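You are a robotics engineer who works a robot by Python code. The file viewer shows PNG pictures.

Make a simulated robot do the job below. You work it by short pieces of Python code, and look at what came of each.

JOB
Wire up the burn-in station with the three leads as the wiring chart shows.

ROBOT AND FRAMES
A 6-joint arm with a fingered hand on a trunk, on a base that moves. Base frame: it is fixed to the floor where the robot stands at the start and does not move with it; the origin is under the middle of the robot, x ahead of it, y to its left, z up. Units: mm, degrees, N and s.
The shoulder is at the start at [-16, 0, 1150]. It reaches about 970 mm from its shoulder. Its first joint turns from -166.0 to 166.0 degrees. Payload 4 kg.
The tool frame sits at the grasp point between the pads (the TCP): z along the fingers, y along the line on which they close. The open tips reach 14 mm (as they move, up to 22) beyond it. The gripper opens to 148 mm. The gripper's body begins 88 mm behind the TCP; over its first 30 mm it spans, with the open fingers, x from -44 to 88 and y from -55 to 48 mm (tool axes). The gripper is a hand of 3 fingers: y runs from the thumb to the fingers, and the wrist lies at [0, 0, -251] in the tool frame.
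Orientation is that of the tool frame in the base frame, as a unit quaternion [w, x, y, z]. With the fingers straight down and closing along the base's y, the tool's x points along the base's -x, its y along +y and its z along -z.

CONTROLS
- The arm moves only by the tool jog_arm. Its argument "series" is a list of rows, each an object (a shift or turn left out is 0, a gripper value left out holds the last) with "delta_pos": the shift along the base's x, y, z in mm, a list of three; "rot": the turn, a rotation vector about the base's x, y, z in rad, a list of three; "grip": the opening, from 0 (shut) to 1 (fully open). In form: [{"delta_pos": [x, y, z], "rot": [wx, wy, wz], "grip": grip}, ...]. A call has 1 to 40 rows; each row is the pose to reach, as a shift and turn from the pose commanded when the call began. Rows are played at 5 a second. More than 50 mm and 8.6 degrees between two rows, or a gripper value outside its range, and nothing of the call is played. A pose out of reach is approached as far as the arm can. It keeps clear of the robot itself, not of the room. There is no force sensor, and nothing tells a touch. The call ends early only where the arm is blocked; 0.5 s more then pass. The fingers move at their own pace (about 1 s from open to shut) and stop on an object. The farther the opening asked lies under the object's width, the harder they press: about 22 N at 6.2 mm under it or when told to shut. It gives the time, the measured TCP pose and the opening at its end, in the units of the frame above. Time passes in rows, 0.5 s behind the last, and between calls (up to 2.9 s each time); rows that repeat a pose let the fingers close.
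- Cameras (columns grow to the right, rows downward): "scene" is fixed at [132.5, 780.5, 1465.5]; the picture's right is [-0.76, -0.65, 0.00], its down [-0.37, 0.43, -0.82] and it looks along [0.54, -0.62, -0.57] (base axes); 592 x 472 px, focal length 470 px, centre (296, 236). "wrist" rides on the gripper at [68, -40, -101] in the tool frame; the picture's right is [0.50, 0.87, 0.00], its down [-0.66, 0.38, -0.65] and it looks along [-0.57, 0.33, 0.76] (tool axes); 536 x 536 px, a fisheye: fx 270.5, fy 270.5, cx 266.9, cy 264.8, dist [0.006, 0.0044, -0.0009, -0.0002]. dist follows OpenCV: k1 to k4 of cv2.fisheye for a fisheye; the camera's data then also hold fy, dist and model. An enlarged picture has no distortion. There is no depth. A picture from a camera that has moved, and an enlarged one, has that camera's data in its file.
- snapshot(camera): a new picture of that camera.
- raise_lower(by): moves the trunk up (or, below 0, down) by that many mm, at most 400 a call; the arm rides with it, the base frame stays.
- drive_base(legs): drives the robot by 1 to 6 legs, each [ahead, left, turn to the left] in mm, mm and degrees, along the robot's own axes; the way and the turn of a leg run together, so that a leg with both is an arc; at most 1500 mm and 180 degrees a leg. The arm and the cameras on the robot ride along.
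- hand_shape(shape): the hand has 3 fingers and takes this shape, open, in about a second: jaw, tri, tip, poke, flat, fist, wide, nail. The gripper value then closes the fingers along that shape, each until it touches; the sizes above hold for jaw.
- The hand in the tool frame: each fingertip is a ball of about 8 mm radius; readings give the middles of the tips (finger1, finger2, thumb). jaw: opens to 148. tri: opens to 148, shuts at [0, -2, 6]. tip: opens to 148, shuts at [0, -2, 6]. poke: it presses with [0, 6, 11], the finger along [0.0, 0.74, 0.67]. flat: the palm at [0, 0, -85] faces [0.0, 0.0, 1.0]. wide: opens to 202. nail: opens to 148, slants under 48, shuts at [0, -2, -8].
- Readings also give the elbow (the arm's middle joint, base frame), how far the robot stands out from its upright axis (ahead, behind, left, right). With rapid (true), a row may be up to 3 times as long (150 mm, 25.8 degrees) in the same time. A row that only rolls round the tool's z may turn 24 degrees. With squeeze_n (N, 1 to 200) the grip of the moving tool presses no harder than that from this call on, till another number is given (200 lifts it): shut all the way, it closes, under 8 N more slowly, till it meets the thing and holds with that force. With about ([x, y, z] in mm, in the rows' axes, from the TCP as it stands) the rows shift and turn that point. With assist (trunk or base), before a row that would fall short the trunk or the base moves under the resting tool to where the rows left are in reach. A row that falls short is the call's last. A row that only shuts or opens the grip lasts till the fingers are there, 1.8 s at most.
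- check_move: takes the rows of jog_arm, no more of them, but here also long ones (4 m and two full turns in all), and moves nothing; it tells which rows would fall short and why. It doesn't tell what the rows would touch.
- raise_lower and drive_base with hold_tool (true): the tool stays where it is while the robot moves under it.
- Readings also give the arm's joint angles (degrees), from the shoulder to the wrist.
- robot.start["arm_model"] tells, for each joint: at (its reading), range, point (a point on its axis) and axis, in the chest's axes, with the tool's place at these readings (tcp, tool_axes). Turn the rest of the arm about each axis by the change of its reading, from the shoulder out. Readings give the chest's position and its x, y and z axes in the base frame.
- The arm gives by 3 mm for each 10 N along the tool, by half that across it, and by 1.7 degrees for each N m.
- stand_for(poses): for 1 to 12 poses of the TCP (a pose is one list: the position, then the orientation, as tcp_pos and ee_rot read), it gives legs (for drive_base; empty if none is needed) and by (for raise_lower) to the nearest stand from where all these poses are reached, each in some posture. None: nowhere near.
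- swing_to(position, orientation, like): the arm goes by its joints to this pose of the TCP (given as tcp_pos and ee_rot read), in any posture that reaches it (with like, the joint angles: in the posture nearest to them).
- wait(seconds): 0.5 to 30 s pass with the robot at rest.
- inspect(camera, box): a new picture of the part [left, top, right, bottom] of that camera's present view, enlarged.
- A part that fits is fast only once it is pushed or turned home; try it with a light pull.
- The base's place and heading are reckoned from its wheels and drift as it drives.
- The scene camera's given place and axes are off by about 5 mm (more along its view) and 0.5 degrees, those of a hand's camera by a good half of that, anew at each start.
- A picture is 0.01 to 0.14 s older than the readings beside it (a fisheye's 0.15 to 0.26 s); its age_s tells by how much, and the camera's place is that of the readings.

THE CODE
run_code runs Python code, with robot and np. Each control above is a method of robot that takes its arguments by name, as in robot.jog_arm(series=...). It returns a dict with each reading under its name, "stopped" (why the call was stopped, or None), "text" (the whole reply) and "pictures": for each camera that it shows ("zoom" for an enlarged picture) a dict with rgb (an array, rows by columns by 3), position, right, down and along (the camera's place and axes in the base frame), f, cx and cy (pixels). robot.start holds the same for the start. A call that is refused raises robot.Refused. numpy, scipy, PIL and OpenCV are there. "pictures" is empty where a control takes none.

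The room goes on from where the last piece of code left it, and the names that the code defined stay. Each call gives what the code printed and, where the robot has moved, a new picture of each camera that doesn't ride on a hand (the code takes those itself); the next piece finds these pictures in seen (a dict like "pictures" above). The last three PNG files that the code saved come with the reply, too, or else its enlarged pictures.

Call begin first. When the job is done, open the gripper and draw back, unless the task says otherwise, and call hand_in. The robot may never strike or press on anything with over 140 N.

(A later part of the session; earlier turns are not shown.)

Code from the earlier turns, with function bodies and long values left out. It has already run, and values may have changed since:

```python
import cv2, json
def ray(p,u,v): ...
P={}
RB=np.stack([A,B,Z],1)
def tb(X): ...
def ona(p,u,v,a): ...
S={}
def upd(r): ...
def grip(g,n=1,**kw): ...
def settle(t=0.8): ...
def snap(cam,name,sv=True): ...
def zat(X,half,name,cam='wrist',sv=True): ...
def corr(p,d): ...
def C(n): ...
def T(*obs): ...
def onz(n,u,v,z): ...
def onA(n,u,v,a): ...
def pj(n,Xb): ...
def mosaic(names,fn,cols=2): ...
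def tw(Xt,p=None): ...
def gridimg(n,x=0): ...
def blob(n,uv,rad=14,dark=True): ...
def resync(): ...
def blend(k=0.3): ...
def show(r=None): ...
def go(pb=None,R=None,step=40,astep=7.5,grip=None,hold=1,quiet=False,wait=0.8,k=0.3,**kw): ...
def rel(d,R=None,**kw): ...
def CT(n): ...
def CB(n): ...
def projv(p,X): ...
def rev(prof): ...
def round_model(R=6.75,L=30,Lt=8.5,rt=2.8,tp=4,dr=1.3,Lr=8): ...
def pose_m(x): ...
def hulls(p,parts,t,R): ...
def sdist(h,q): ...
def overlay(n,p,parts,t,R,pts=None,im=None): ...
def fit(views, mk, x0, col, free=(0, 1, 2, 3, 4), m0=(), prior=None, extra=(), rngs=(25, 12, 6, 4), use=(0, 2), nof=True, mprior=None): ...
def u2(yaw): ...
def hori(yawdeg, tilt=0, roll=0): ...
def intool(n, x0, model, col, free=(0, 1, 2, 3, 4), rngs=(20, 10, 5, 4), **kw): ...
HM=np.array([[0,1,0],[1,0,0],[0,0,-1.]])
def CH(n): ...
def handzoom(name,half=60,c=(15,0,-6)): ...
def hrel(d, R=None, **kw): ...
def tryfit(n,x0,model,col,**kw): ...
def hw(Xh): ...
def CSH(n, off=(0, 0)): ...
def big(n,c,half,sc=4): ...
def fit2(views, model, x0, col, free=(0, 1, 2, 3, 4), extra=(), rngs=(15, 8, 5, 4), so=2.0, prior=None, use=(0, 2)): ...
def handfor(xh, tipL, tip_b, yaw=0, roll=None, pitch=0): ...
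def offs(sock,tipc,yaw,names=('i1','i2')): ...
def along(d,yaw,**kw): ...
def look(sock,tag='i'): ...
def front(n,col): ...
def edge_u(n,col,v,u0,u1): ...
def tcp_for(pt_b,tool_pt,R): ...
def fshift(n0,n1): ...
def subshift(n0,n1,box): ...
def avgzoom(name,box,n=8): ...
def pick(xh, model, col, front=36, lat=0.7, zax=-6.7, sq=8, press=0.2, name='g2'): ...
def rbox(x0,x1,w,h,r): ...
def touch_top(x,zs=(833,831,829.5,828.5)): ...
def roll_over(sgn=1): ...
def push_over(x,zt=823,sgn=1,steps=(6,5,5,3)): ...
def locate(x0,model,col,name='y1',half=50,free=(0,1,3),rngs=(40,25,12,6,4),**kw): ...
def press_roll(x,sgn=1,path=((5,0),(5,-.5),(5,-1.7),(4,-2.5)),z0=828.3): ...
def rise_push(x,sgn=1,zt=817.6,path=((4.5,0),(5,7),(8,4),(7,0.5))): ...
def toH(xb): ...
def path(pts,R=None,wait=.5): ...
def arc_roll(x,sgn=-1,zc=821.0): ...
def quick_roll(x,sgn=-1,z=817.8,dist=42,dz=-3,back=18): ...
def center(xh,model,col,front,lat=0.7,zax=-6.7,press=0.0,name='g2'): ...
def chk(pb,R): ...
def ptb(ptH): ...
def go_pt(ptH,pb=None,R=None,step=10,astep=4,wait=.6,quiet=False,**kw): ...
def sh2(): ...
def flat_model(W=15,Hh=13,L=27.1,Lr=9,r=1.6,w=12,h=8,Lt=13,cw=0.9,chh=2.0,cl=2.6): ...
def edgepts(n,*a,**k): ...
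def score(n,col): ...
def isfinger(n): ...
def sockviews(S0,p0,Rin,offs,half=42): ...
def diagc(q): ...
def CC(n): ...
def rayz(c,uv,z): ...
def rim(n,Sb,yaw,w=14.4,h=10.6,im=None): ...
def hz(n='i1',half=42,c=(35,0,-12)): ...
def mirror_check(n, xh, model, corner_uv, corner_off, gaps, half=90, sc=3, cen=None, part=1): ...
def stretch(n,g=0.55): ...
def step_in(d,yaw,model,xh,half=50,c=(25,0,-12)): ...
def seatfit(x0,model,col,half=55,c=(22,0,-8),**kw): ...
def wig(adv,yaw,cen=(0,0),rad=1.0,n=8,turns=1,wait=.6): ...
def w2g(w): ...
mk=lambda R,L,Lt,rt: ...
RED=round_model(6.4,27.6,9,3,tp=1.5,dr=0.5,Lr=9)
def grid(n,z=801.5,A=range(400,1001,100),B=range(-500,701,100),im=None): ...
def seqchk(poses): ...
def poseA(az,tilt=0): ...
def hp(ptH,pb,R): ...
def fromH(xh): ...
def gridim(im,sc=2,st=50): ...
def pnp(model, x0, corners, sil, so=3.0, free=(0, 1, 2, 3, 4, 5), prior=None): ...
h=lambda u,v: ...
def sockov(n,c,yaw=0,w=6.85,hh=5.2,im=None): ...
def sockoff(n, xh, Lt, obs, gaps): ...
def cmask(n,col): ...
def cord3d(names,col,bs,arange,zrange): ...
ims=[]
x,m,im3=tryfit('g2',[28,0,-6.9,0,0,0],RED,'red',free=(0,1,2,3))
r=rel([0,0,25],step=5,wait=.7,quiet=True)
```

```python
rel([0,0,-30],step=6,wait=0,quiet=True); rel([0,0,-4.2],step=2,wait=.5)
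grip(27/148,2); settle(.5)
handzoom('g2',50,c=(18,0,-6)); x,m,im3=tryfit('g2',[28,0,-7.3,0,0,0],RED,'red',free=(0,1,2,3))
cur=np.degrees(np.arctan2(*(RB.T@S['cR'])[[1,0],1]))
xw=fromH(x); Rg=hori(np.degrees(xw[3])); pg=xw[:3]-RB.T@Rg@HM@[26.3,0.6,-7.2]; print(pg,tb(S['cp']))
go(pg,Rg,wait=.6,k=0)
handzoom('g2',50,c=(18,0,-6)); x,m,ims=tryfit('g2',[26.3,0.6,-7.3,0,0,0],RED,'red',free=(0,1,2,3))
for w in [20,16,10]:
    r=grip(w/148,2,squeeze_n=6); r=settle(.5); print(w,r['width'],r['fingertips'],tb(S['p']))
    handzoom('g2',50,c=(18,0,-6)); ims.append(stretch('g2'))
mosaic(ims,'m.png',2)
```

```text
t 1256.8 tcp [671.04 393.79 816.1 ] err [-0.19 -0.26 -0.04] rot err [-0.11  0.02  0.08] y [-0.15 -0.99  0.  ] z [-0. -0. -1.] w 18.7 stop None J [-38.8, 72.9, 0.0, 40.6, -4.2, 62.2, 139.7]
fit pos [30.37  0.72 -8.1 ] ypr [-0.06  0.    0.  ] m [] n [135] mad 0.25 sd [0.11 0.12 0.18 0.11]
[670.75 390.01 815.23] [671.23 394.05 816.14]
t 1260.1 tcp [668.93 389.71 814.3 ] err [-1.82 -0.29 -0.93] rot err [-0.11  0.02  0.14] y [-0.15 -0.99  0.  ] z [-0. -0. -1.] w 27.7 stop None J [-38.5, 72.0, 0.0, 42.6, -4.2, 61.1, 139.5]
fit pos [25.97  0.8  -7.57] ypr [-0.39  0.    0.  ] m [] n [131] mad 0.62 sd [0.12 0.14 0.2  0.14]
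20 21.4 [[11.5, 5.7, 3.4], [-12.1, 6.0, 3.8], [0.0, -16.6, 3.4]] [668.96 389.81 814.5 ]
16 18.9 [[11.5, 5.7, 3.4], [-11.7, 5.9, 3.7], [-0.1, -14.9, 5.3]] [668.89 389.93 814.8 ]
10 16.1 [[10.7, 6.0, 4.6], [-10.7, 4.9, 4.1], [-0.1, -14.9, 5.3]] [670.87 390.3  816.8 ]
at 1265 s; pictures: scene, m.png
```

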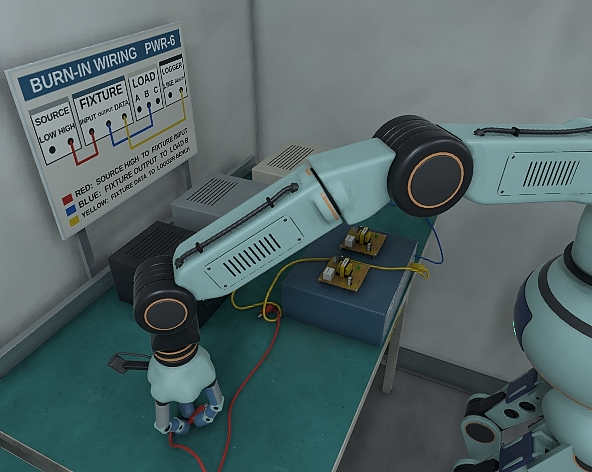

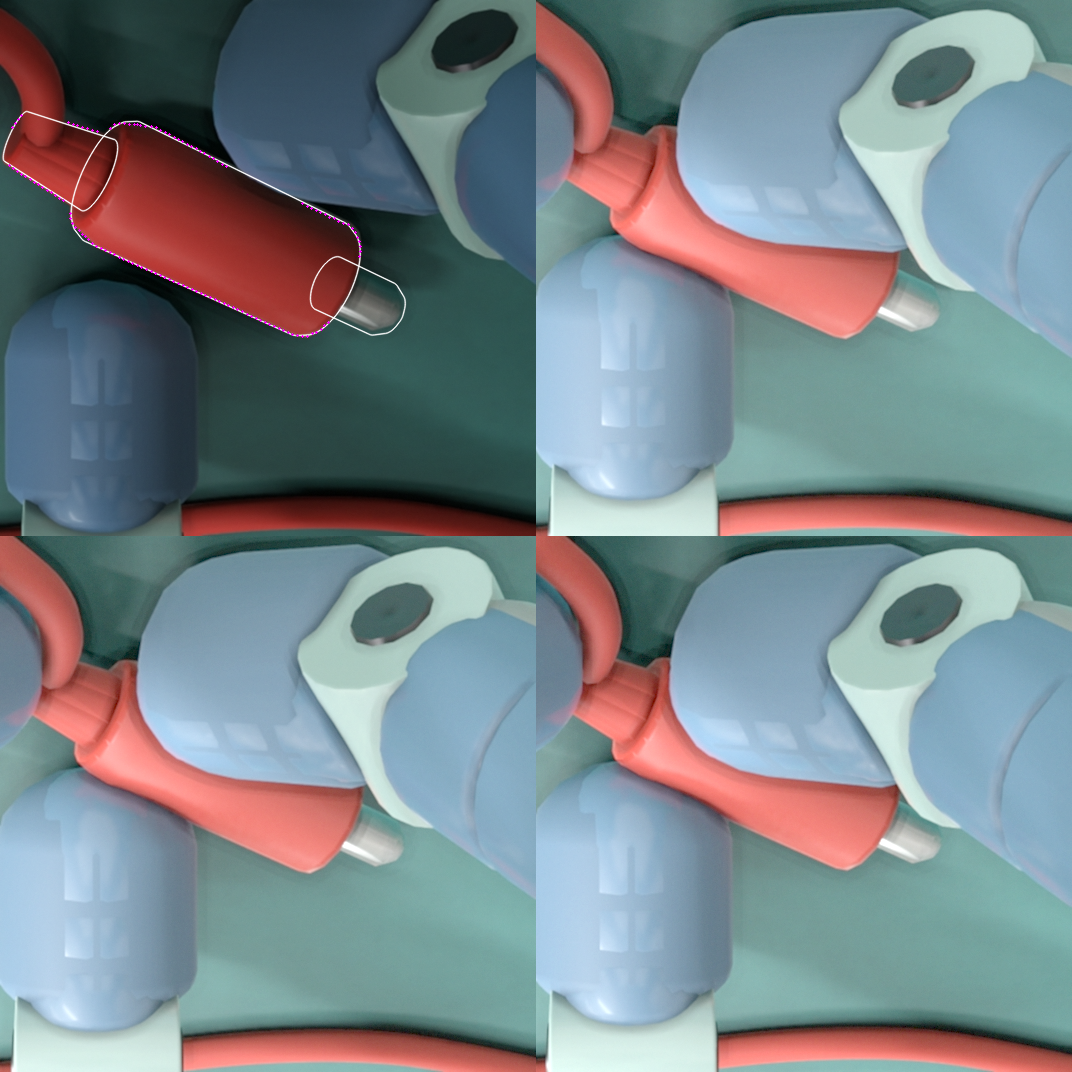

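```python
grip(25/148,2); settle(.5)
handzoom('g2',50,c=(18,0,-6)); x,m,im3=tryfit('g2',[26,0.6,-7.3,0,0,0],RED,'red',free=(0,1,2,3))
hrel([x[0]-27,x[1]-0.6,0],wait=0,quiet=True); r=rel([0,0,-2.0],wait=.6); print(r['fingertips'])
handzoom('g2',50,c=(18,0,-6)); x,m,ims=tryfit('g2',[27,0.6,-5.8,0,0,0],RED,'red',free=(0,1,2,3))
r=grip(10/148,2,squeeze_n=6); r=settle(.5); print(r['width'],r['fingertips'],tb(S['p']))
handzoom('g2',50,c=(18,0,-6)); ims.append(stretch('g2'))
r=rel([0,0,12],step=3,wait=.6,quiet=True); print(r['width'],r['fingertips'])
handzoom('g2',50,c=(18,0,-6)); ims.append(stretch('g2'))
r=settle(3); print(r['width'],r['fingertips']); handzoom('g2',50,c=(18,0,-6)); ims.append(stretch('g2'))
mosaic(ims,'m.png',2)
```

```text
fit pos [26.63  0.5  -7.64] ypr [-0.01  0.    0.  ] m [] n [129] mad 0.54 sd [0.1  0.12 0.18 0.14]
t 1268.4 tcp [669.92 390.26 815.  ] err [-0.79 -0.13  1.77] rot err [-0.2   0.16  0.02] y [-0.15 -0.99  0.  ] z [-0. -0. -1.] w 26.0 stop None J [-38.5, 72.1, 0.0, 42.4, -4.2, 61.1, 139.5]
[[18.1, 9.8, 6.0], [-16.6, 10.1, 5.4], [-0.5, -20.5, 6.5]]
fit pos [26.93  0.44 -7.33] ypr [0.08 0.   0.  ] m [] n [134] mad 0.49 sd [0.1  0.13 0.18 0.13]
15.6 [[12.6, 6.8, 5.0], [-11.9, 5.7, 4.9], [0.2, -14.5, 5.2]] [669.83 390.29 814.9 ]
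12.4 [[9.9, 4.4, 4.0], [-9.8, 4.0, 4.3], [0.0, -9.7, 2.7]]
13.0 [[10.9, 3.5, 4.0], [-10.5, 3.0, 3.7], [0.0, -9.7, 2.7]]
at 1275 s; pictures: scene, m.png
```

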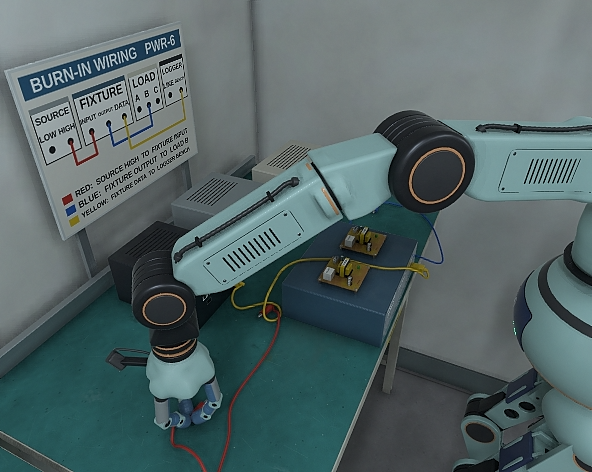

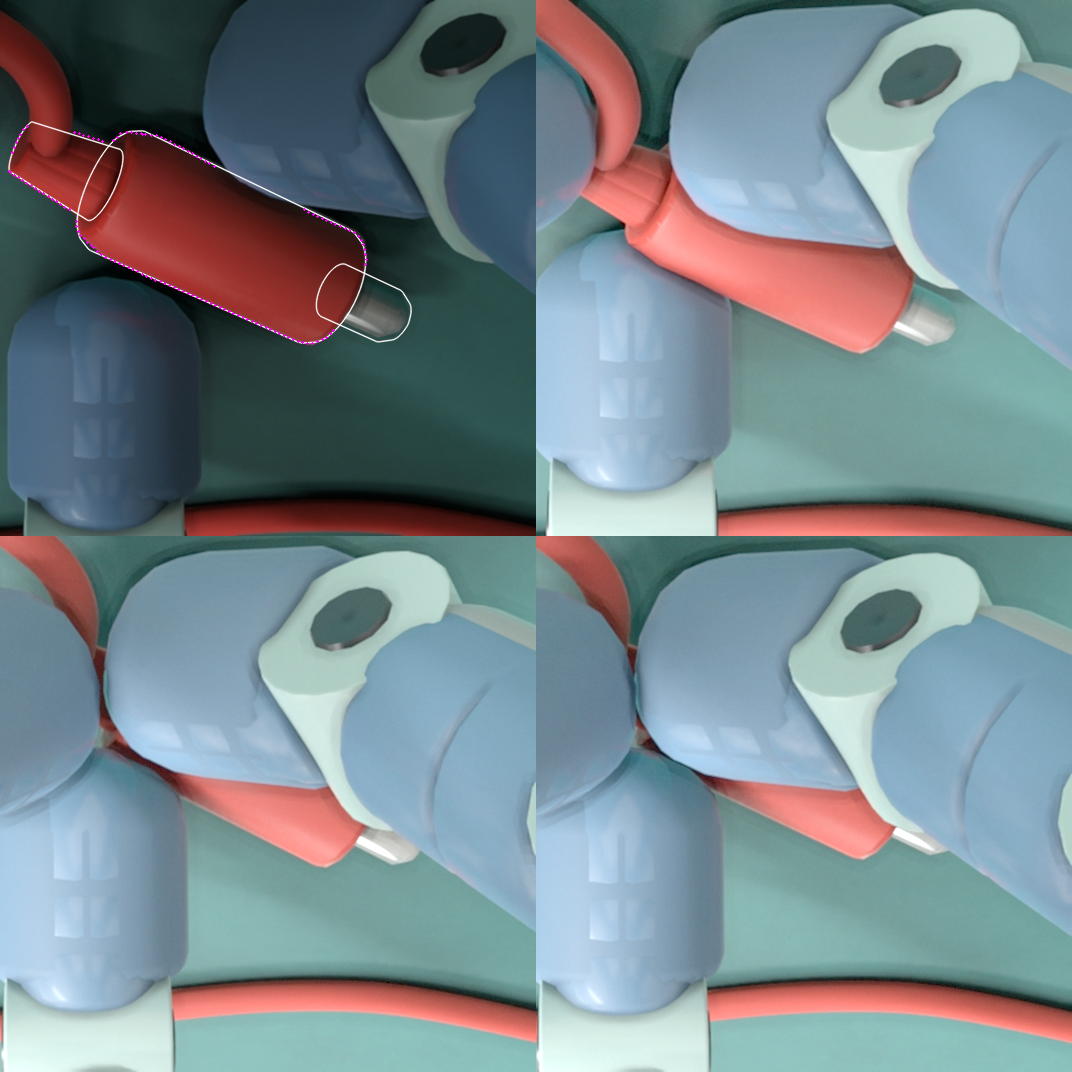

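```python
def regrip(front=26.5,lat=0.6,zc=None,sq=4,model=None,col='red',x0=None,lift=12,w0=27,cmd=0):
    model=RED if model is None else model
    grip(w0/148,2); settle(.5)
    handzoom('g2',55,c=(18,0,-6)); x,m,ims=tryfit('g2',[28,0.6,-9,0,0,0] if x0 is None else x0,model,col,free=(0,1,2,3),rngs=(40,20,10,5,4))
    xw=fromH(x); Rg=hori(np.degrees(xw[3])); pg=xw[:3]-RB.T@Rg@HM@[front,lat,-7.3]
    if zc is not None: pg[2]=zc
    go(np.r_[pg[:2],max(pg[2]+1,tb(S['cp'])[2])],Rg,step=3,wait=0,quiet=True,k=0); go(pg,Rg,step=2,wait=.6,k=0)
    handzoom('g2',50,c=(18,0,-6)); x,m,ims=tryfit('g2',[front,lat,-7.3,0,0,0],model,col,free=(0,1,2,3))
    r=grip(cmd/148,2,squeeze_n=sq); r=settle(.8); print(r['width'],r['fingertips'],tb(S['p']))
    handzoom('g2',50,c=(18,0,-6)); ims.append(stretch('g2'))
    r=rel([0,0,lift],step=4,wait=.6,quiet=True); print(r['width'],r['fingertips'])
    handzoom('g2',50,c=(18,0,-6)); ims.append(stretch('g2'))
    r=settle(3); print(r['width'],r['fingertips']); hz('i1',50,(18,0,-6)); ims.append(stretch('i1'))
    mosaic(ims,'m.png',2)
rel([0,0,-7],step=3,wait=0,quiet=True)
regrip(zc=815.4,x0=[31,0.6,-10,0,0,0])
```

```text
fit pos [29.45  1.33 -9.91] ypr [1.39 0.   0.  ] m [] n [114] mad 0.39 sd [0.12 0.14 0.21 0.15]
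t 1279.1 tcp [669.1  388.83 815.3 ] err [-1.25  1.4  -0.1 ] rot err [-0.09  0.14  0.01] y [-0.13 -0.99  0.  ] z [-0. -0. -1.] w 26.1 stop None J [-38.4, 71.6, 0.0, 43.3, -4.2, 60.7, 138.1]
fit pos [26.96 -0.14 -7.85] ypr [0.01 0.   0.  ] m [] n [151] mad 0.55 sd [0.1  0.12 0.18 0.13]
4.9 [[11.3, 7.2, 7.0], [-12.0, 6.6, 6.3], [0.8, -11.3, 6.7]] [669.9  386.21 815.6 ]
2.7 [[9.8, 5.9, 6.6], [-7.9, 2.8, 5.1], [0.6, -7.9, 6.0]]
2.7 [[9.8, 5.9, 6.6], [-7.9, 2.8, 5.1], [0.6, -7.9, 6.0]]
at 1286 s; pictures: scene, m.png
```

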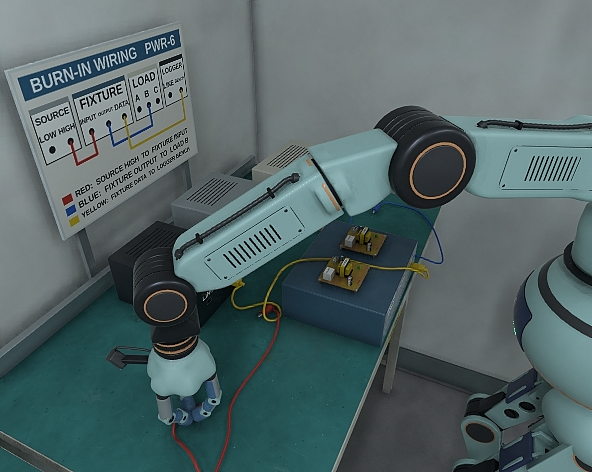

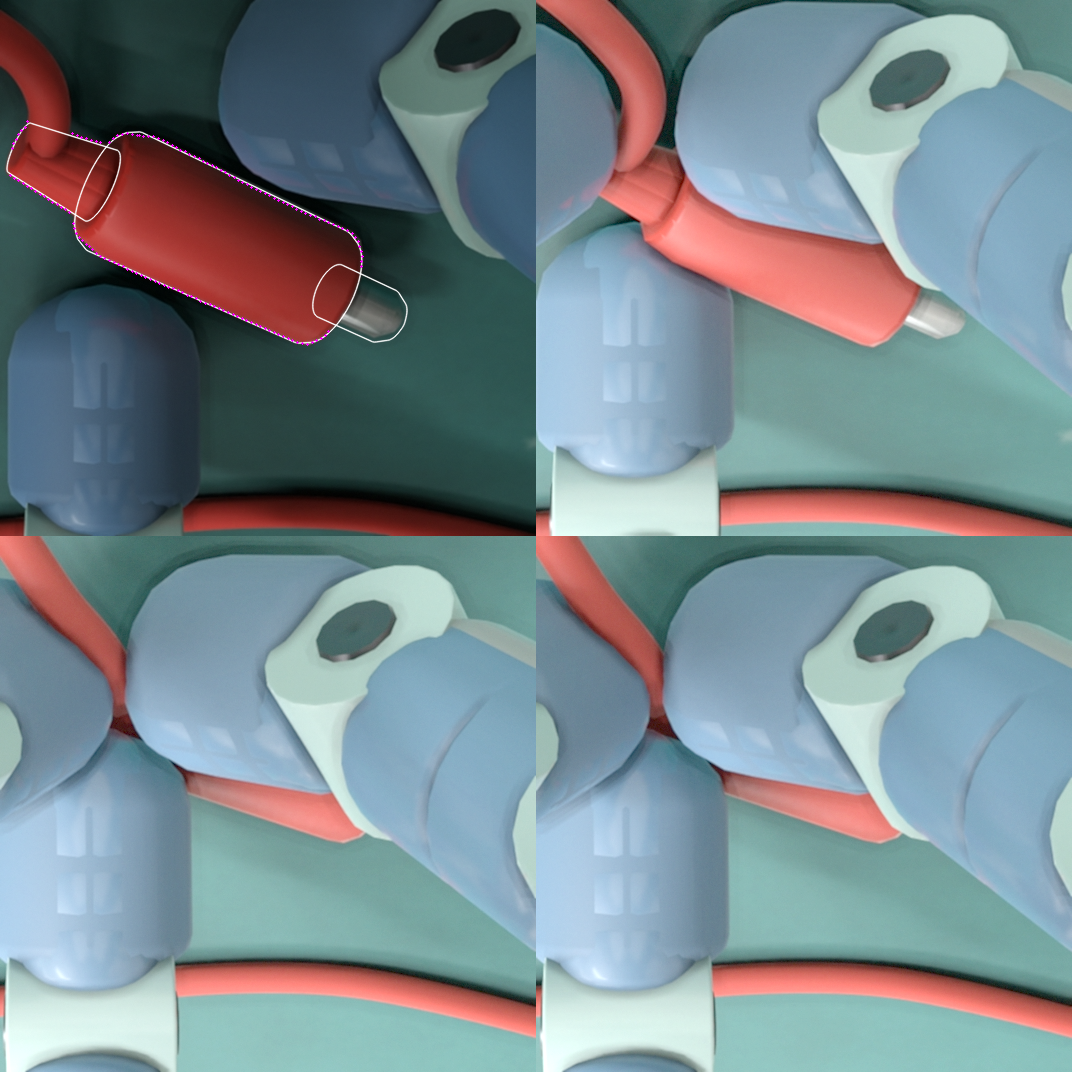

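```python
def regrip(front=26.3,lat=0.6,zc=None,sq=6,model=None,col='red',x0=None,lift=12,w0=27,cmds=(16,10)):
    model=RED if model is None else model
    grip(w0/148,2); settle(.5)
    handzoom('g2',55,c=(18,0,-6)); x,m,ims=tryfit('g2',[28,0.6,-9,0,0,0] if x0 is None else x0,model,col,free=(0,1,2,3),rngs=(40,20,10,5,4))
    xw=fromH(x); Rg=hori(np.degrees(xw[3])); pg=xw[:3]-RB.T@Rg@HM@[front,lat,-7.3]
    if zc is not None: pg[2]=zc
    go(np.r_[pg[:2],max(pg[2]+1,tb(S['cp'])[2])],Rg,step=3,wait=0,quiet=True,k=0); go(pg,Rg,step=2,wait=.6,k=0)
    handzoom('g2',50,c=(18,0,-6)); x,m,ims=tryfit('g2',[front,lat,-7.3,0,0,0],model,col,free=(0,1,2,3))
    for c in cmds:
        r=grip(c/148,2,squeeze_n=sq); r=settle(.6); print(c,r['width'],r['fingertips'],tb(S['p']))
    handzoom('g2',50,c=(18,0,-6)); ims.append(stretch('g2'))
    r=rel([0,0,lift],step=3,wait=.6,quiet=True); print(r['width'],r['fingertips'])
    handzoom('g2',50,c=(18,0,-6)); ims.append(stretch('g2'))
    r=settle(3); print(r['width'],r['fingertips']); hz('i1',50,(18,0,-6)); ims.append(stretch('i1'))
    mosaic(ims,'m.png',2)
rel([0,0,-8],step=3,wait=0,quiet=True)
regrip(zc=815.7,x0=[33,0.6,-11,0,0,0])
```

```text
fit pos [ 36.03  -1.65 -10.47] ypr [-5.22  0.    0.  ] m [] n [108] mad 0.23 sd [0.14 0.15 0.23 0.14]
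t 1291.0 tcp [668.62 376.28 815.1 ] err [-0.61 -1.44 -0.6 ] rot err [-0.05  0.25  0.18] y [-0.22 -0.98  0.  ] z [-0. -0. -1.] w 27.6 stop None J [-37.8, 69.7, 0.0, 47.3, -4.2, 58.6, 142.6]
fit pos [26.44  0.   -8.02] ypr [-0.47  0.    0.  ] m [] n [138] mad 0.64 sd [0.11 0.13 0.2  0.14]
16 17.8 [[10.7, 6.5, 3.9], [-12.4, 5.9, 4.0], [-0.5, -12.6, 4.0]] [668.59 376.18 815.3 ]
10 17.8 [[10.7, 6.5, 3.9], [-12.4, 5.9, 4.0], [-0.5, -12.6, 4.0]] [668.59 376.18 815.3 ]
11.5 [[9.4, 5.3, 4.4], [-11.1, 5.4, 5.0], [0.0, -9.6, 4.4]]
10.6 [[10.4, 6.0, 5.8], [-11.8, 6.2, 6.3], [0.1, -12.6, 5.5]]
at 1299 s; pictures: scene, m.png
```

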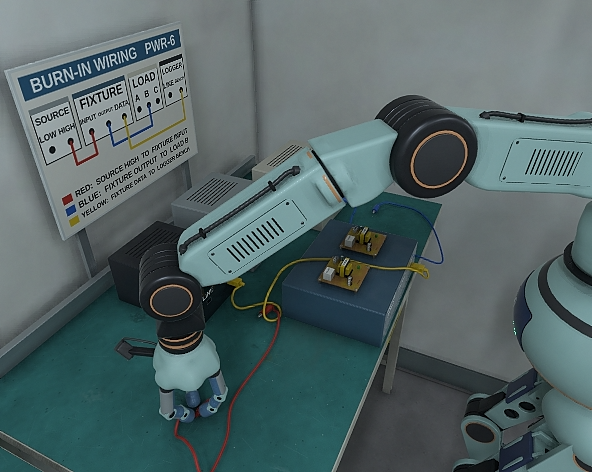

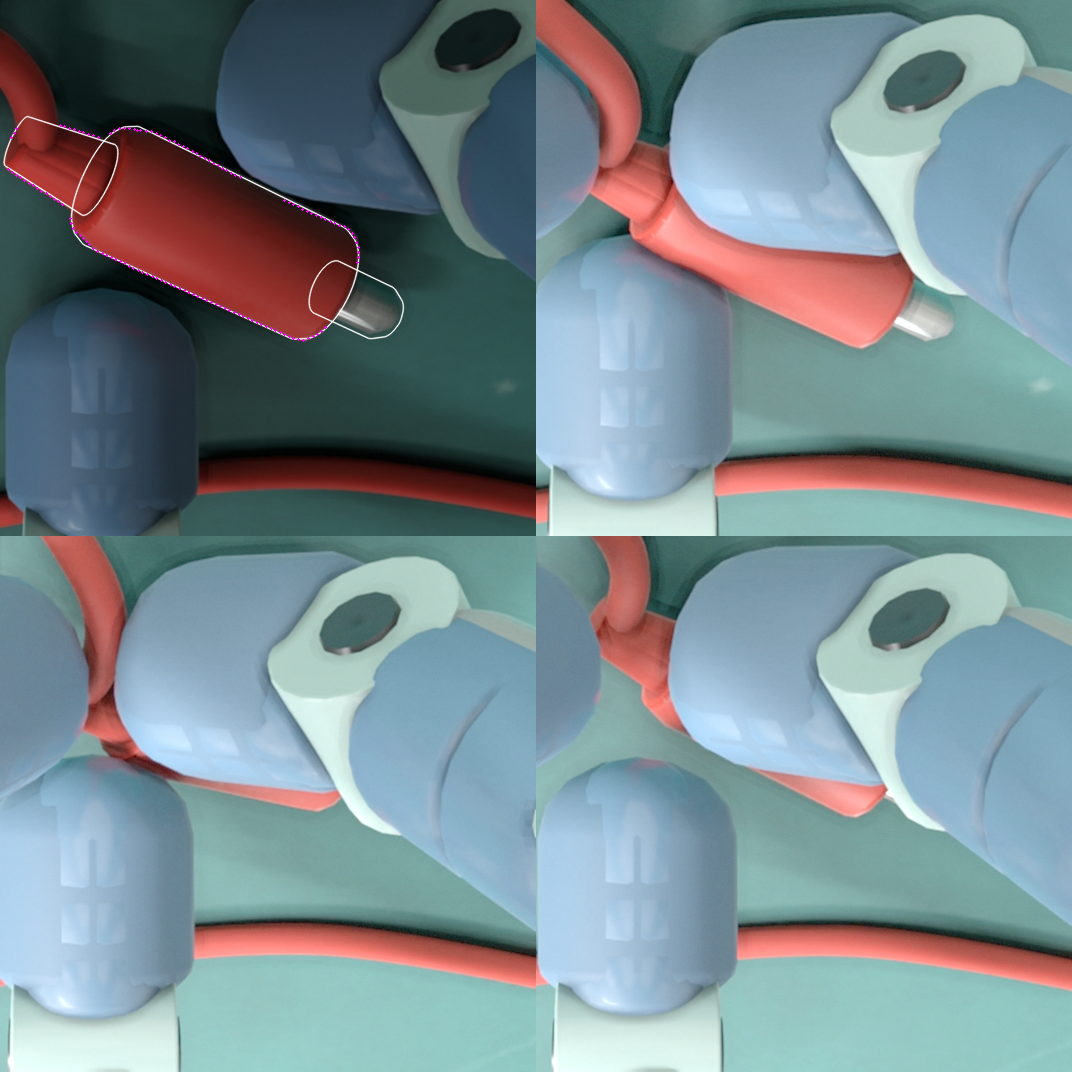

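```python
rel([0,0,-8],step=3,wait=0,quiet=True)
regrip(front=28,zc=815.1,x0=[28,0.6,-11.5,0,0,0],sq=2,cmds=(16,11))
```

```text
fit pos [ 30.4   -0.11 -11.36] ypr [-1.91  0.    0.  ] m [] n [107] mad 0.3 sd [0.12 0.15 0.21 0.14]
t 1303.9 tcp [669.55 374.45 815.1 ] err [ 0.63 -0.88  0.  ] rot err [-0.08  0.14  0.13] y [-0.25 -0.97  0.  ] z [-0. -0. -1.] w 27.8 stop None J [-37.6, 69.4, 0.0, 48.1, -4.2, 58.1, 144.5]
fit pos [27.91  0.35 -7.56] ypr [0.05 0.   0.  ] m [] n [150] mad 0.44 sd [0.1  0.12 0.17 0.12]
16 19.2 [[13.8, 8.4, 4.7], [-13.4, 8.2, 5.0], [0.4, -15.4, 4.5]] [668.3  374.81 815.3 ]
11 19.2 [[13.8, 8.4, 4.7], [-13.4, 8.2, 5.0], [0.4, -15.4, 4.5]] [668.33 374.91 815.3 ]
10.8 [[10.7, 5.9, 5.2], [-11.0, 6.5, 6.3], [-0.4, -12.7, 6.0]]
10.6 [[11.8, 7.0, 5.7], [-11.0, 6.5, 6.3], [-0.4, -12.7, 6.0]]
at 1312 s; pictures: scene, m.png
```

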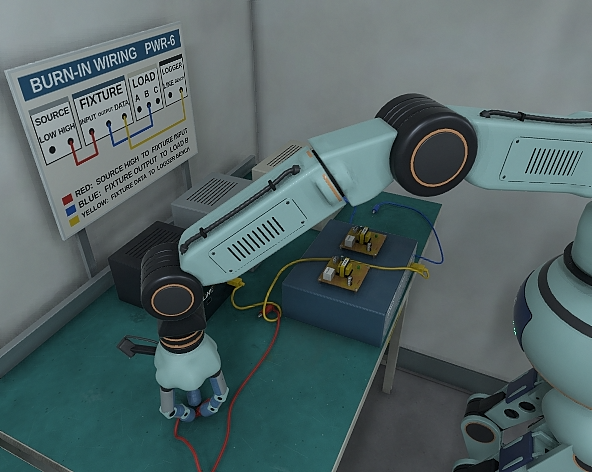

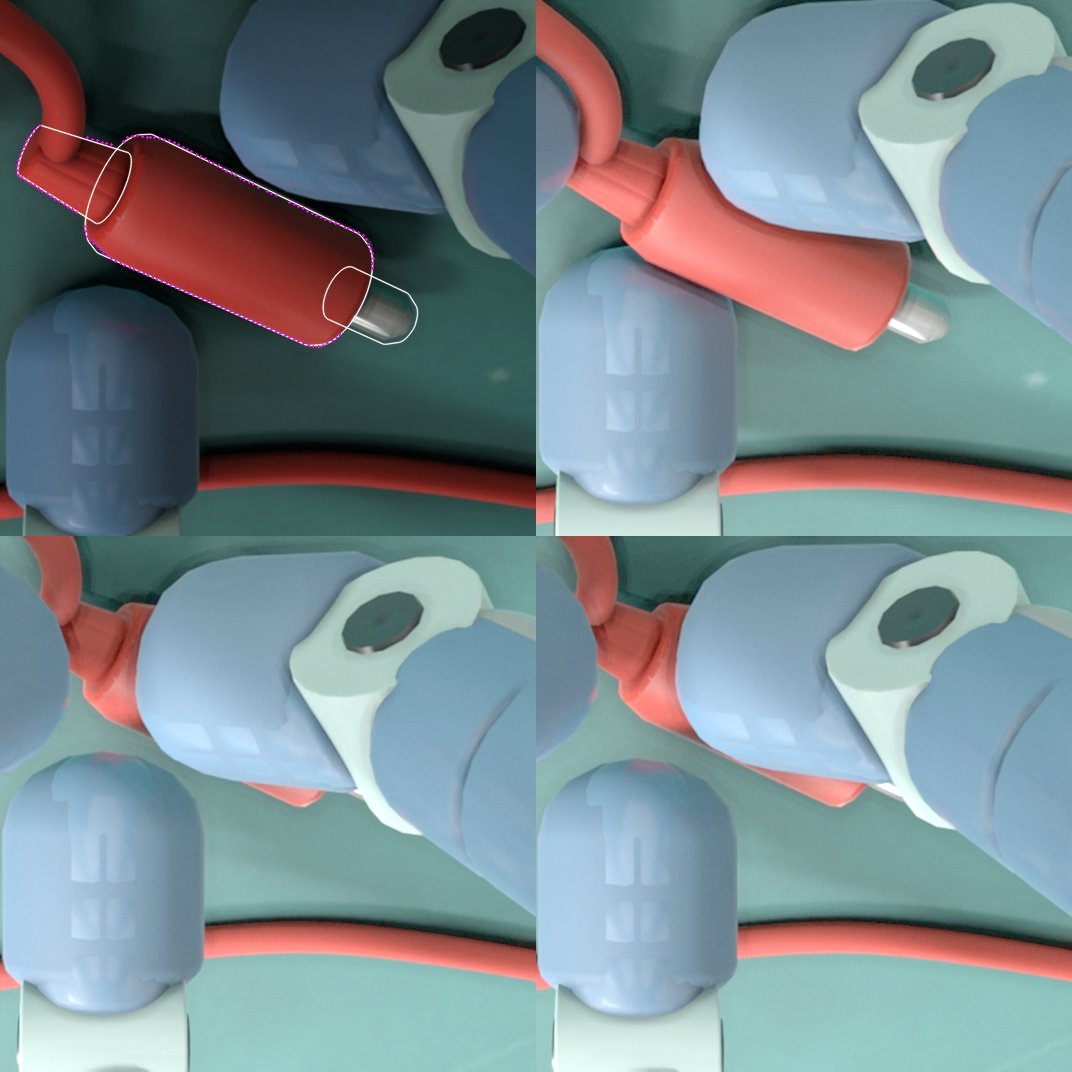

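```python
grip(27/148,1); go([600,300,900],hori(-10),wait=.5,quiet=True); ims=[]
for sh in ['jaw','tri','tip','wide']:
    r=upd(robot.hand_shape(shape=sh)); r=grip(14/(202 if sh=='wide' else 148),2,squeeze_n=6); r=settle(.5); print(sh,r['width'],r['fingertips'])
    zat(tb(S['p'])+[0,0,30],55,'s1','scene',False); ims.append(P['s1']['rgb'].copy())
r=upd(robot.hand_shape(shape='tip')); grip(27/148,1)
mosaic(ims,'m.png',2)
```

```text
jaw 14.6 [[13.4, 8.0, 4.2], [-12.7, 7.9, 6.1], [0.0, -15.4, 5.6]]
tri 14.6 [[12.8, 8.0, 6.2], [-13.6, 8.1, 6.3], [0.3, -15.1, 6.1]]
tip 14.1 [[12.1, 8.3, 5.9], [-12.8, 7.1, 6.2], [0.7, -15.4, 6.7]]
wide 12.6 [[13.1, 7.3, 5.9], [-12.2, 6.5, 6.1], [0.2, -15.0, 6.2]]
at 1338 s; pictures: scene, m.png
```

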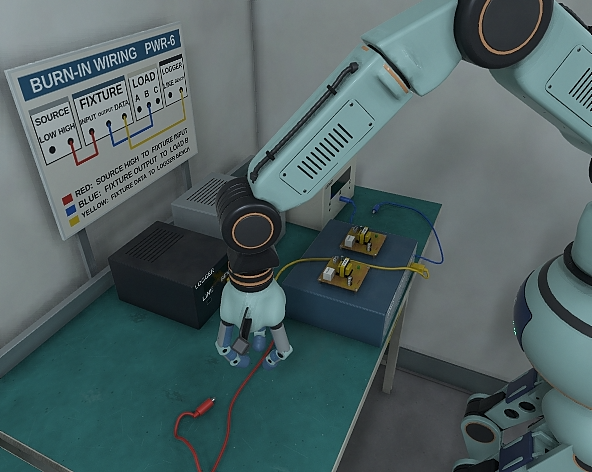

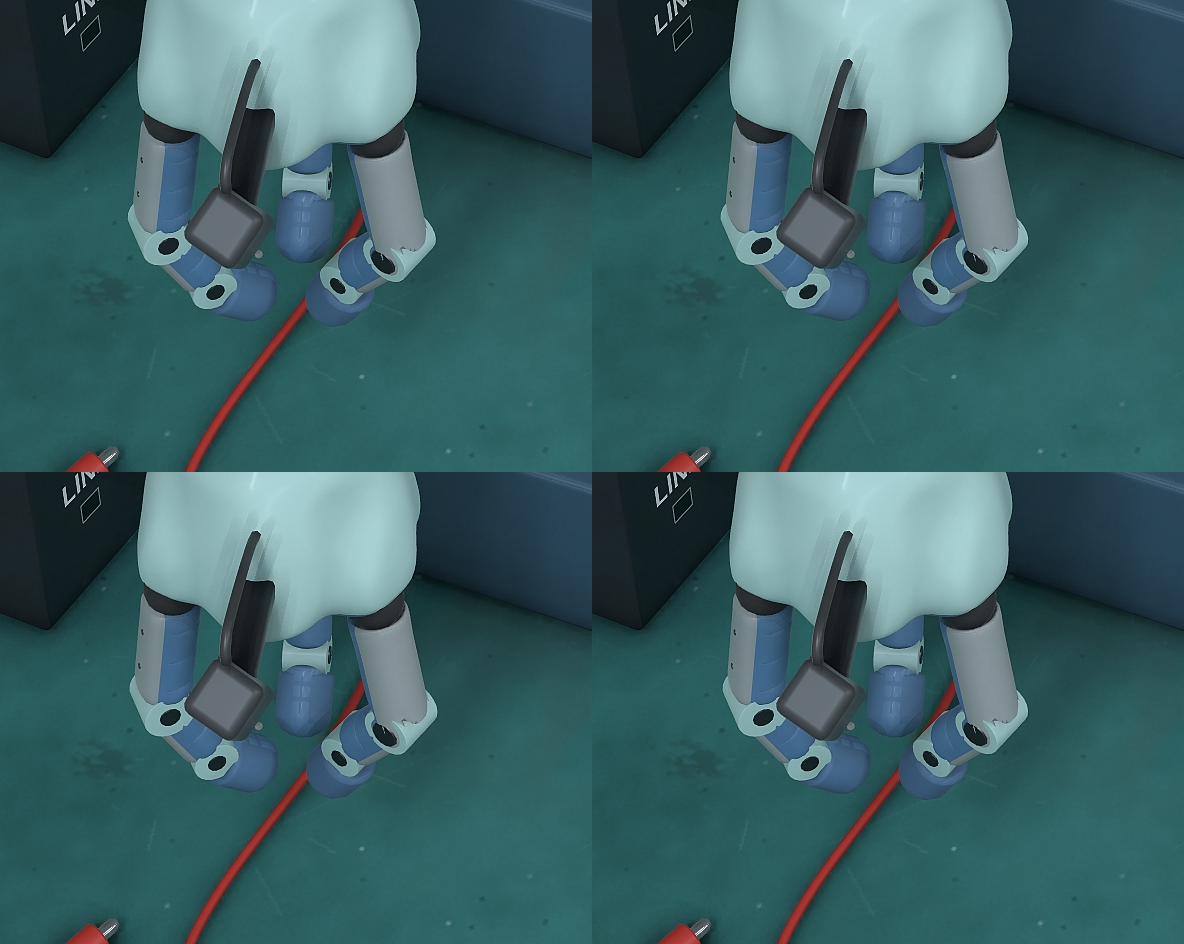

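```python
go([668,375,860],hori(-104),wait=0,quiet=True)
r=upd(robot.hand_shape(shape='nail')); r=grip(28/148,2,squeeze_n=5); r=settle(.5); print(r['width'],r['fingertips'])
go([668,375,825],hori(-104),step=8,wait=.6,quiet=True)
handzoom('g1',65,c=(12,0,-17)); x,m,ims=tryfit('g1',[28,0,-17,0,0,0],RED,'red',free=(0,1,3),rngs=(50,25,12,6,4))
zat(tb(S['p'])+[0,0,15],40,'s1','scene',False)
mosaic([stretch('g1')]+ims+[P['s1']['rgb']],'m.png',3)
```

```text
28.8 [[18.3, 11.4, -7.4], [-18.9, 11.5, -7.6], [-0.5, -21.6, -7.7]]
fit pos [ 26.51   1.7  -17.  ] ypr [-0.82  0.    0.  ] m [] n [76] mad 0.46 sd [0.08 0.09 0.28]
at 1347 s; pictures: scene, m.png
```

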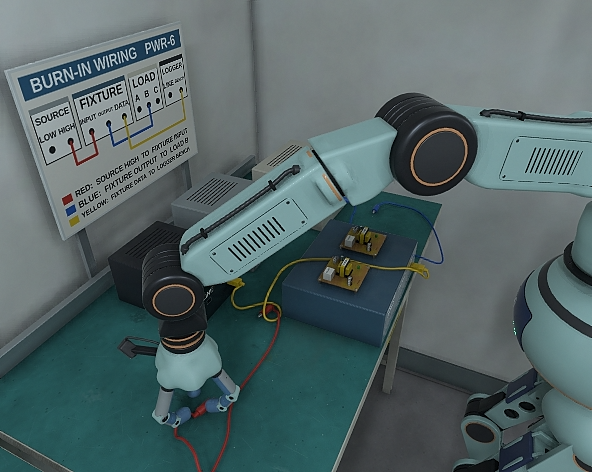

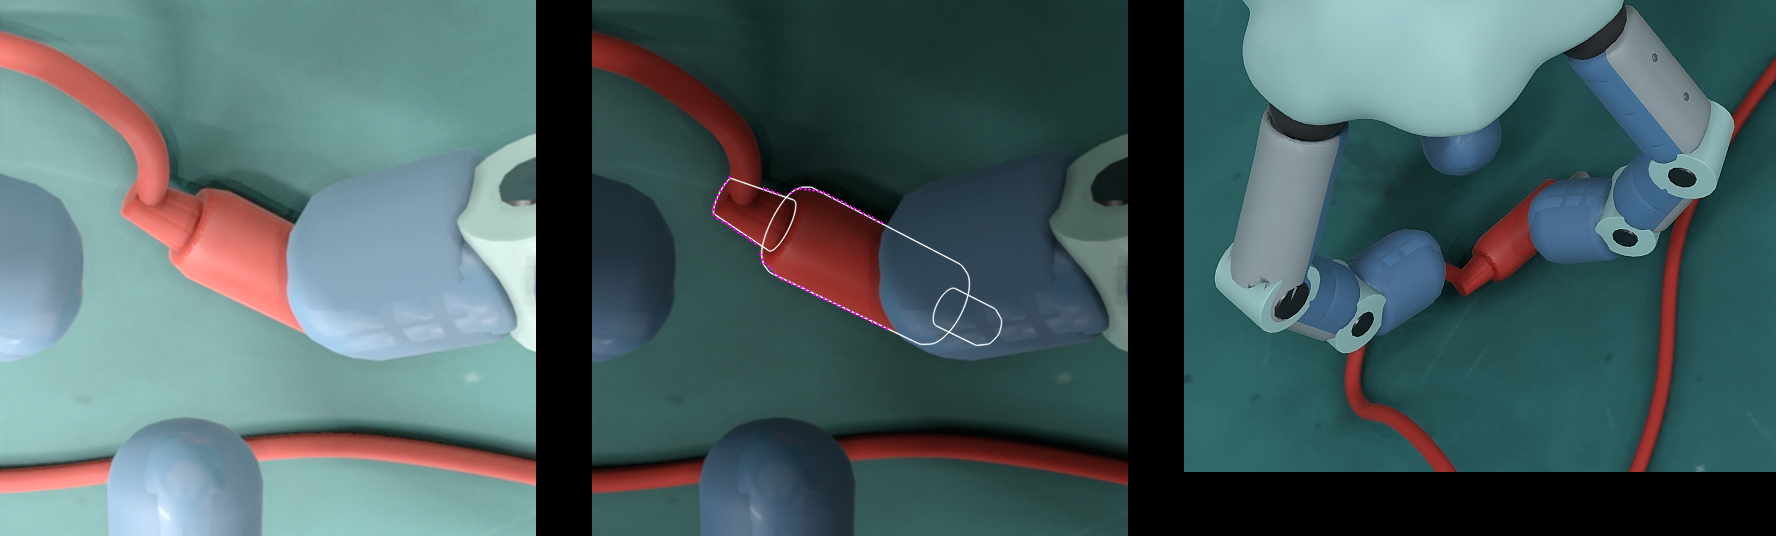

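```python
hrel([0,1.2,0],wait=0,quiet=True)
rel([0,0,-18],step=6,wait=.5)
for k in range(5):
    r=rel([0,0,-1.5],wait=.5); print(r['fingertips'])
    if tb(S['p']-S['cp'])[2]>1.3: break
handzoom('g2',55,c=(18,0,6)); x,m,ims=tryfit('g2',[26.5,0.5,5,0,0,0],RED,'red',free=(0,1,2,3))
r=grip(0,2,squeeze_n=5); r=settle(.6); print(r['width'],r['fingertips'],tb(S['p']))
handzoom('g2',55,c=(18,0,6)); ims.append(stretch('g2'))
r=rel([0,0,16],step=8,wait=.6,quiet=True); print(r['width'],r['fingertips'])
handzoom('g2',55,c=(18,0,6)); ims.append(stretch('g2'))
zat(tb(S['p'])+[0,-10,8],22,'s1','scene',False); ims.append(P['s1']['rgb'])
mosaic(ims,'m.png',2)
```

```text
t 1349.2 tcp [667.6  374.91 805.4 ] err [-1.27  0.52 -1.39] rot err [0.06 0.23 0.12] y [-0.24 -0.97 -0.  ] z [-0.01  0.   -1.  ] w 28.8 stop None J [-37.5, 70.2, 0.0, 47.8, -3.9, 57.5, 143.7]
t 1350.2 tcp [669.17 373.83 804.4 ] err [ 0.3  -0.56 -0.89] rot err [0.06 0.23 0.12] y [-0.24 -0.97 -0.  ] z [-0.01  0.   -1.  ] w 28.8 stop None J [-37.5, 70.3, 0.0, 47.7, -3.9, 57.5, 143.7]
[[18.3, 11.4, -7.4], [-18.9, 11.5, -7.6], [-0.5, -21.6, -7.7]]
t 1351.2 tcp [668.45 373.52 803.1 ] err [-0.42 -0.87 -0.69] rot err [0.06 0.23 0.12] y [-0.24 -0.97 -0.  ] z [-0.01  0.   -1.  ] w 28.8 stop None J [-37.5, 70.6, 0.0, 47.6, -3.9, 57.4, 143.7]
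[[18.3, 11.4, -7.4], [-18.9, 11.5, -7.6], [-0.5, -21.6, -7.7]]
t 1352.3 tcp [668.27 374.71 802.7 ] err [-0.59  0.32  0.41] rot err [0.06 0.23 0.12] y [-0.24 -0.97 -0.  ] z [-0.01  0.   -1.  ] w 28.8 stop None J [-37.5, 70.7, 0.0, 47.5, -3.9, 57.3, 143.7]
[[18.3, 11.4, -7.4], [-18.9, 11.5, -7.6], [-0.5, -21.6, -7.7]]
t 1353.3 tcp [668.99 373.57 801.9 ] err [ 0.12 -0.82  1.11] rot err [0.06 0.23 0.12] y [-0.24 -0.97 -0.  ] z [-0.01  0.   -1.  ] w 28.8 stop None J [-37.5, 70.9, 0.0, 47.4, -3.9, 57.3, 143.7]
[[18.3, 11.4, -7.4], [-18.9, 11.5, -7.6], [-0.5, -21.6, -7.7]]
t 1354.5 tcp [669.43 374.38 799.2 ] err [ 0.56 -0.01 -0.09] rot err [0.06 0.23 0.12] y [-0.24 -0.97 -0.  ] z [-0.01  0.   -1.  ] w 28.2 stop None J [-37.4, 71.2, 0.0, 46.9, -4.0, 57.4, 143.7]
[[19.0, 10.8, -7.5], [-18.9, 11.5, -7.6], [-0.5, -21.6, -7.7]]
fit pos [27.33  0.13  8.  ] ypr [-0.6  0.   0. ] m [] n [134] mad 0.57 sd [0.11 0.13 0.16 0.16]
12.6 [[11.8, 5.9, -9.2], [-12.7, 6.8, -7.4], [0.5, -14.8, -8.7]] [669.43 374.38 799.1 ]
12.5 [[11.6, 6.0, -7.4], [-12.7, 6.8, -7.4], [-0.4, -12.0, -8.4]]
at 1358 s; pictures: scene, m.png
```

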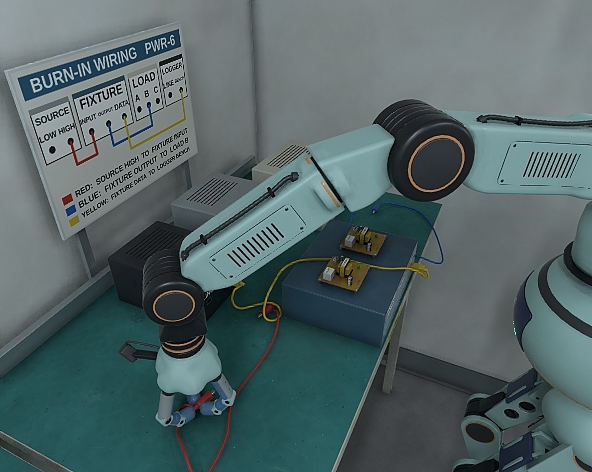

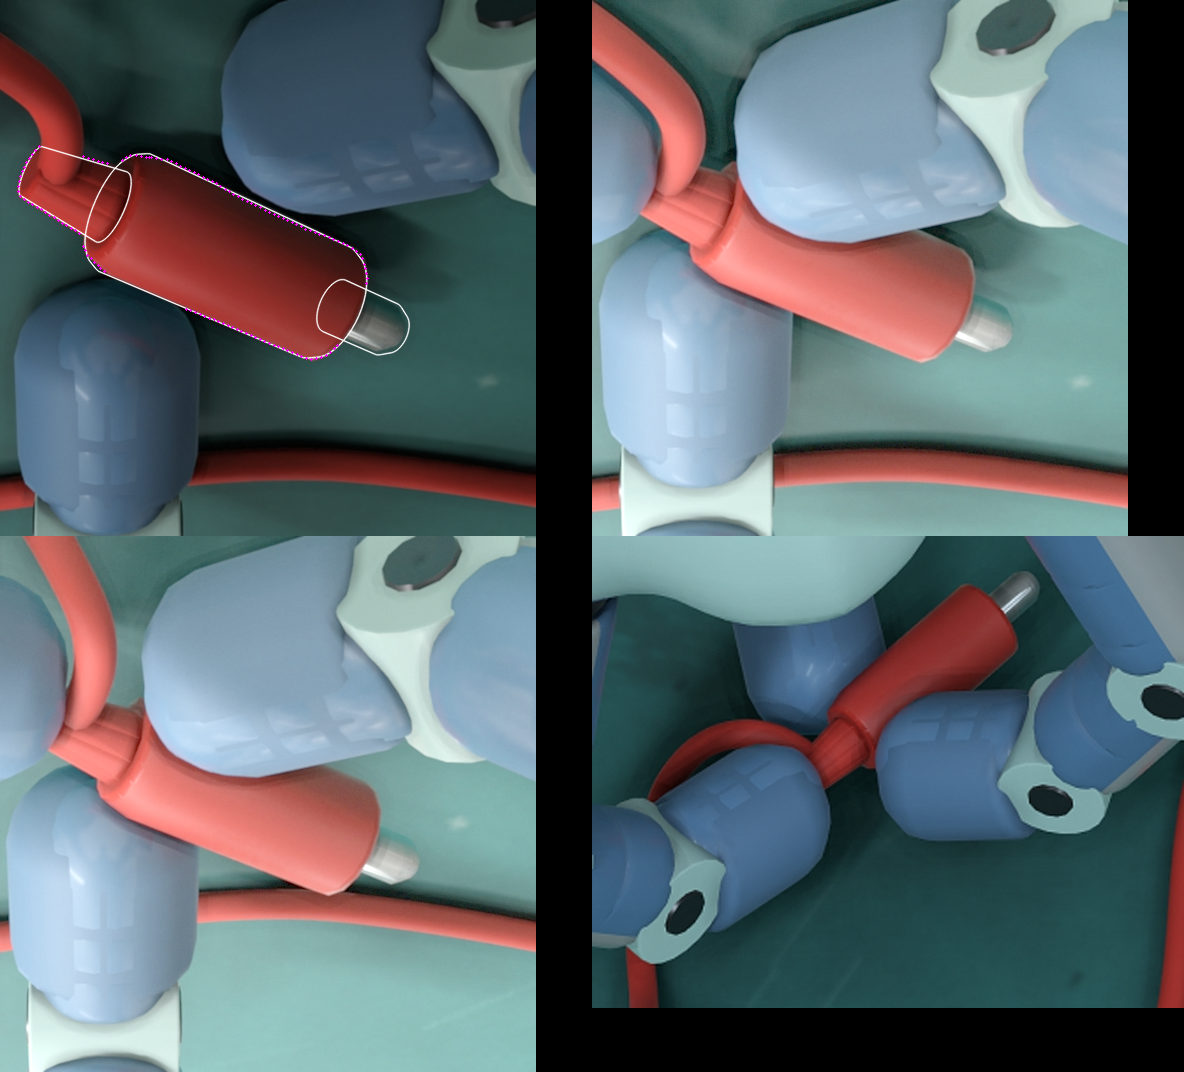

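```python
r=settle(2); print(r['width'],r['fingertips'])
snap('wrist','w',False)
im=stretch('w'); mosaic([cv2.resize(im[120:460,230:536],None,fx=3,fy=3,interpolation=cv2.INTER_CUBIC)],'m.png',1)
hz('i1',44,(20,0,8)); x,m,ims=tryfit('i1',[28,0.3,8,0,0,0],RED,'red'); mosaic(ims,'m2.png',1)
```

```text
12.5 [[11.6, 6.0, -7.4], [-12.7, 6.8, -7.4], [-0.4, -12.0, -8.4]]
fit pos [29.5   0.39  7.19] ypr [ 3.13 -2.36  0.  ] m [] n [74] mad 0.49 sd [0.22 0.13 0.18 1.67 1.97]
at 1360 s; pictures: scene, m.png, m2.png
```

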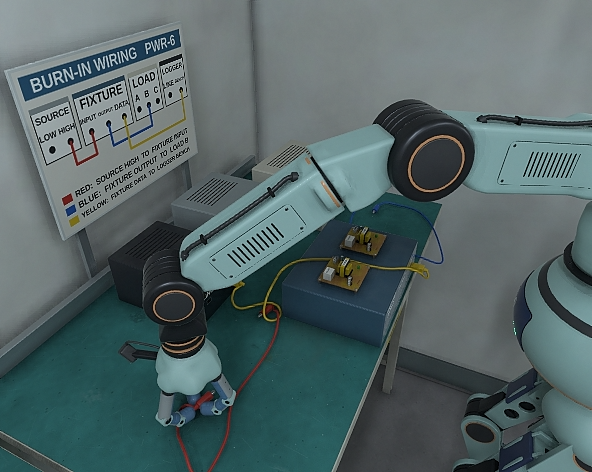

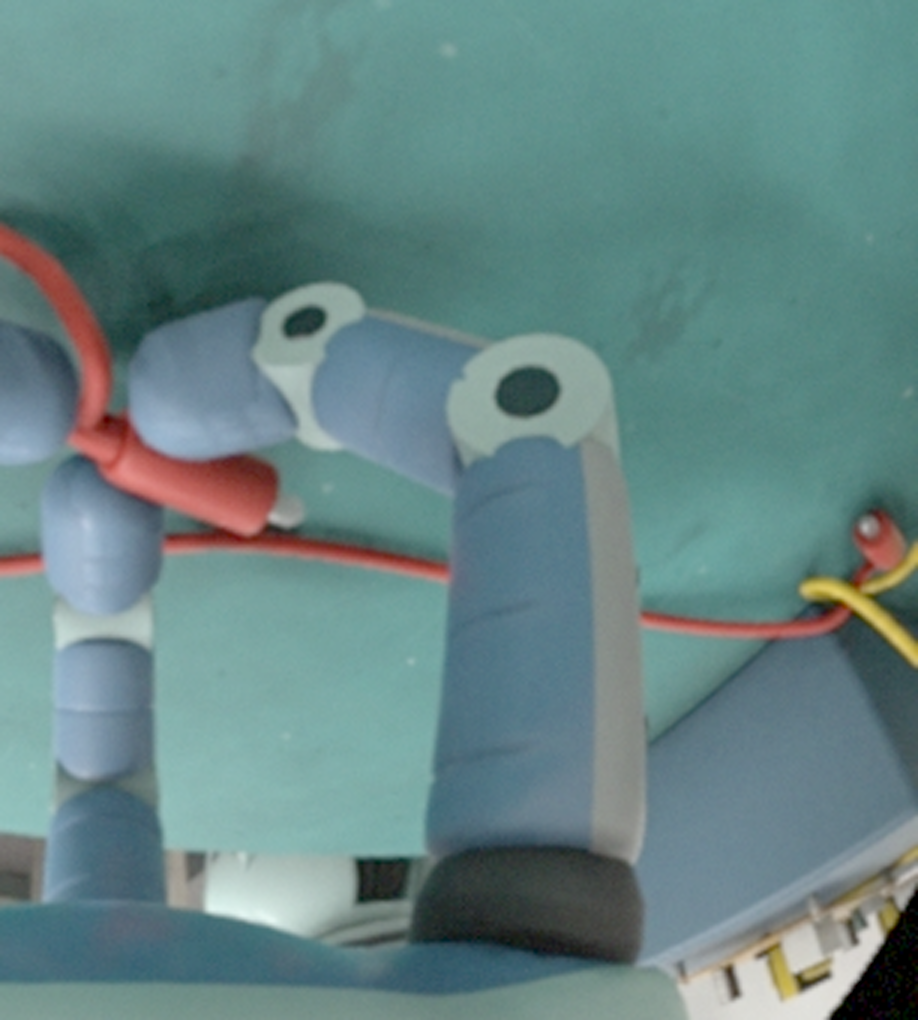

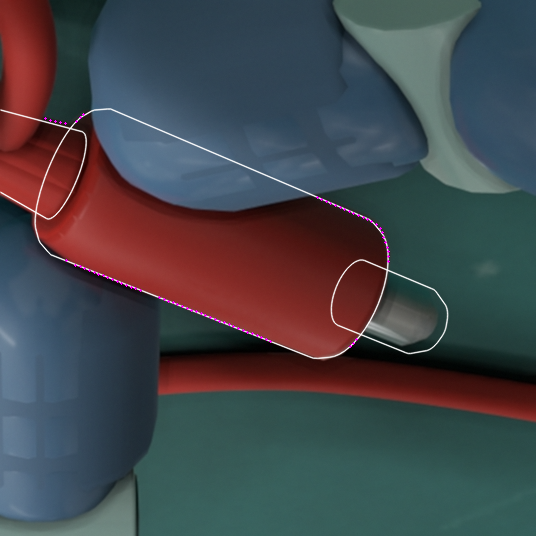

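```python
def fplane(n,u,v,off=9.0):
    o,d=ray(CH(n),u,v); er=np.array([.5,.866,0]); en=np.array([-.866,.5,0]); X=o+d*(off-o@en)/(d@en); return X@er,X[2]
for nm,(u,v) in dict(dip=(304,322),pip=(527,392),pip_out=(608,385),pip_low=(540,336),dip_low=(325,285)).items():
    print(nm,np.round(fplane('w',230+u/3,120+v/3,9 if 'pip' in nm else 8),1))
print('tip shape',np.round(fplane('w0',381,255,9),1),np.round(fplane('w0',321,222,8),1))
```

```text
dip [34.8 12. ]
pip [55.1 41.4]
pip_out [63.  45.1]
pip_low [59.9 34.3]
dip_low [39.4  5.9]
tip shape [47.3 38.7] [31.4  5.3]
at 1360 s; pictures: none, as the robot has not moved
```

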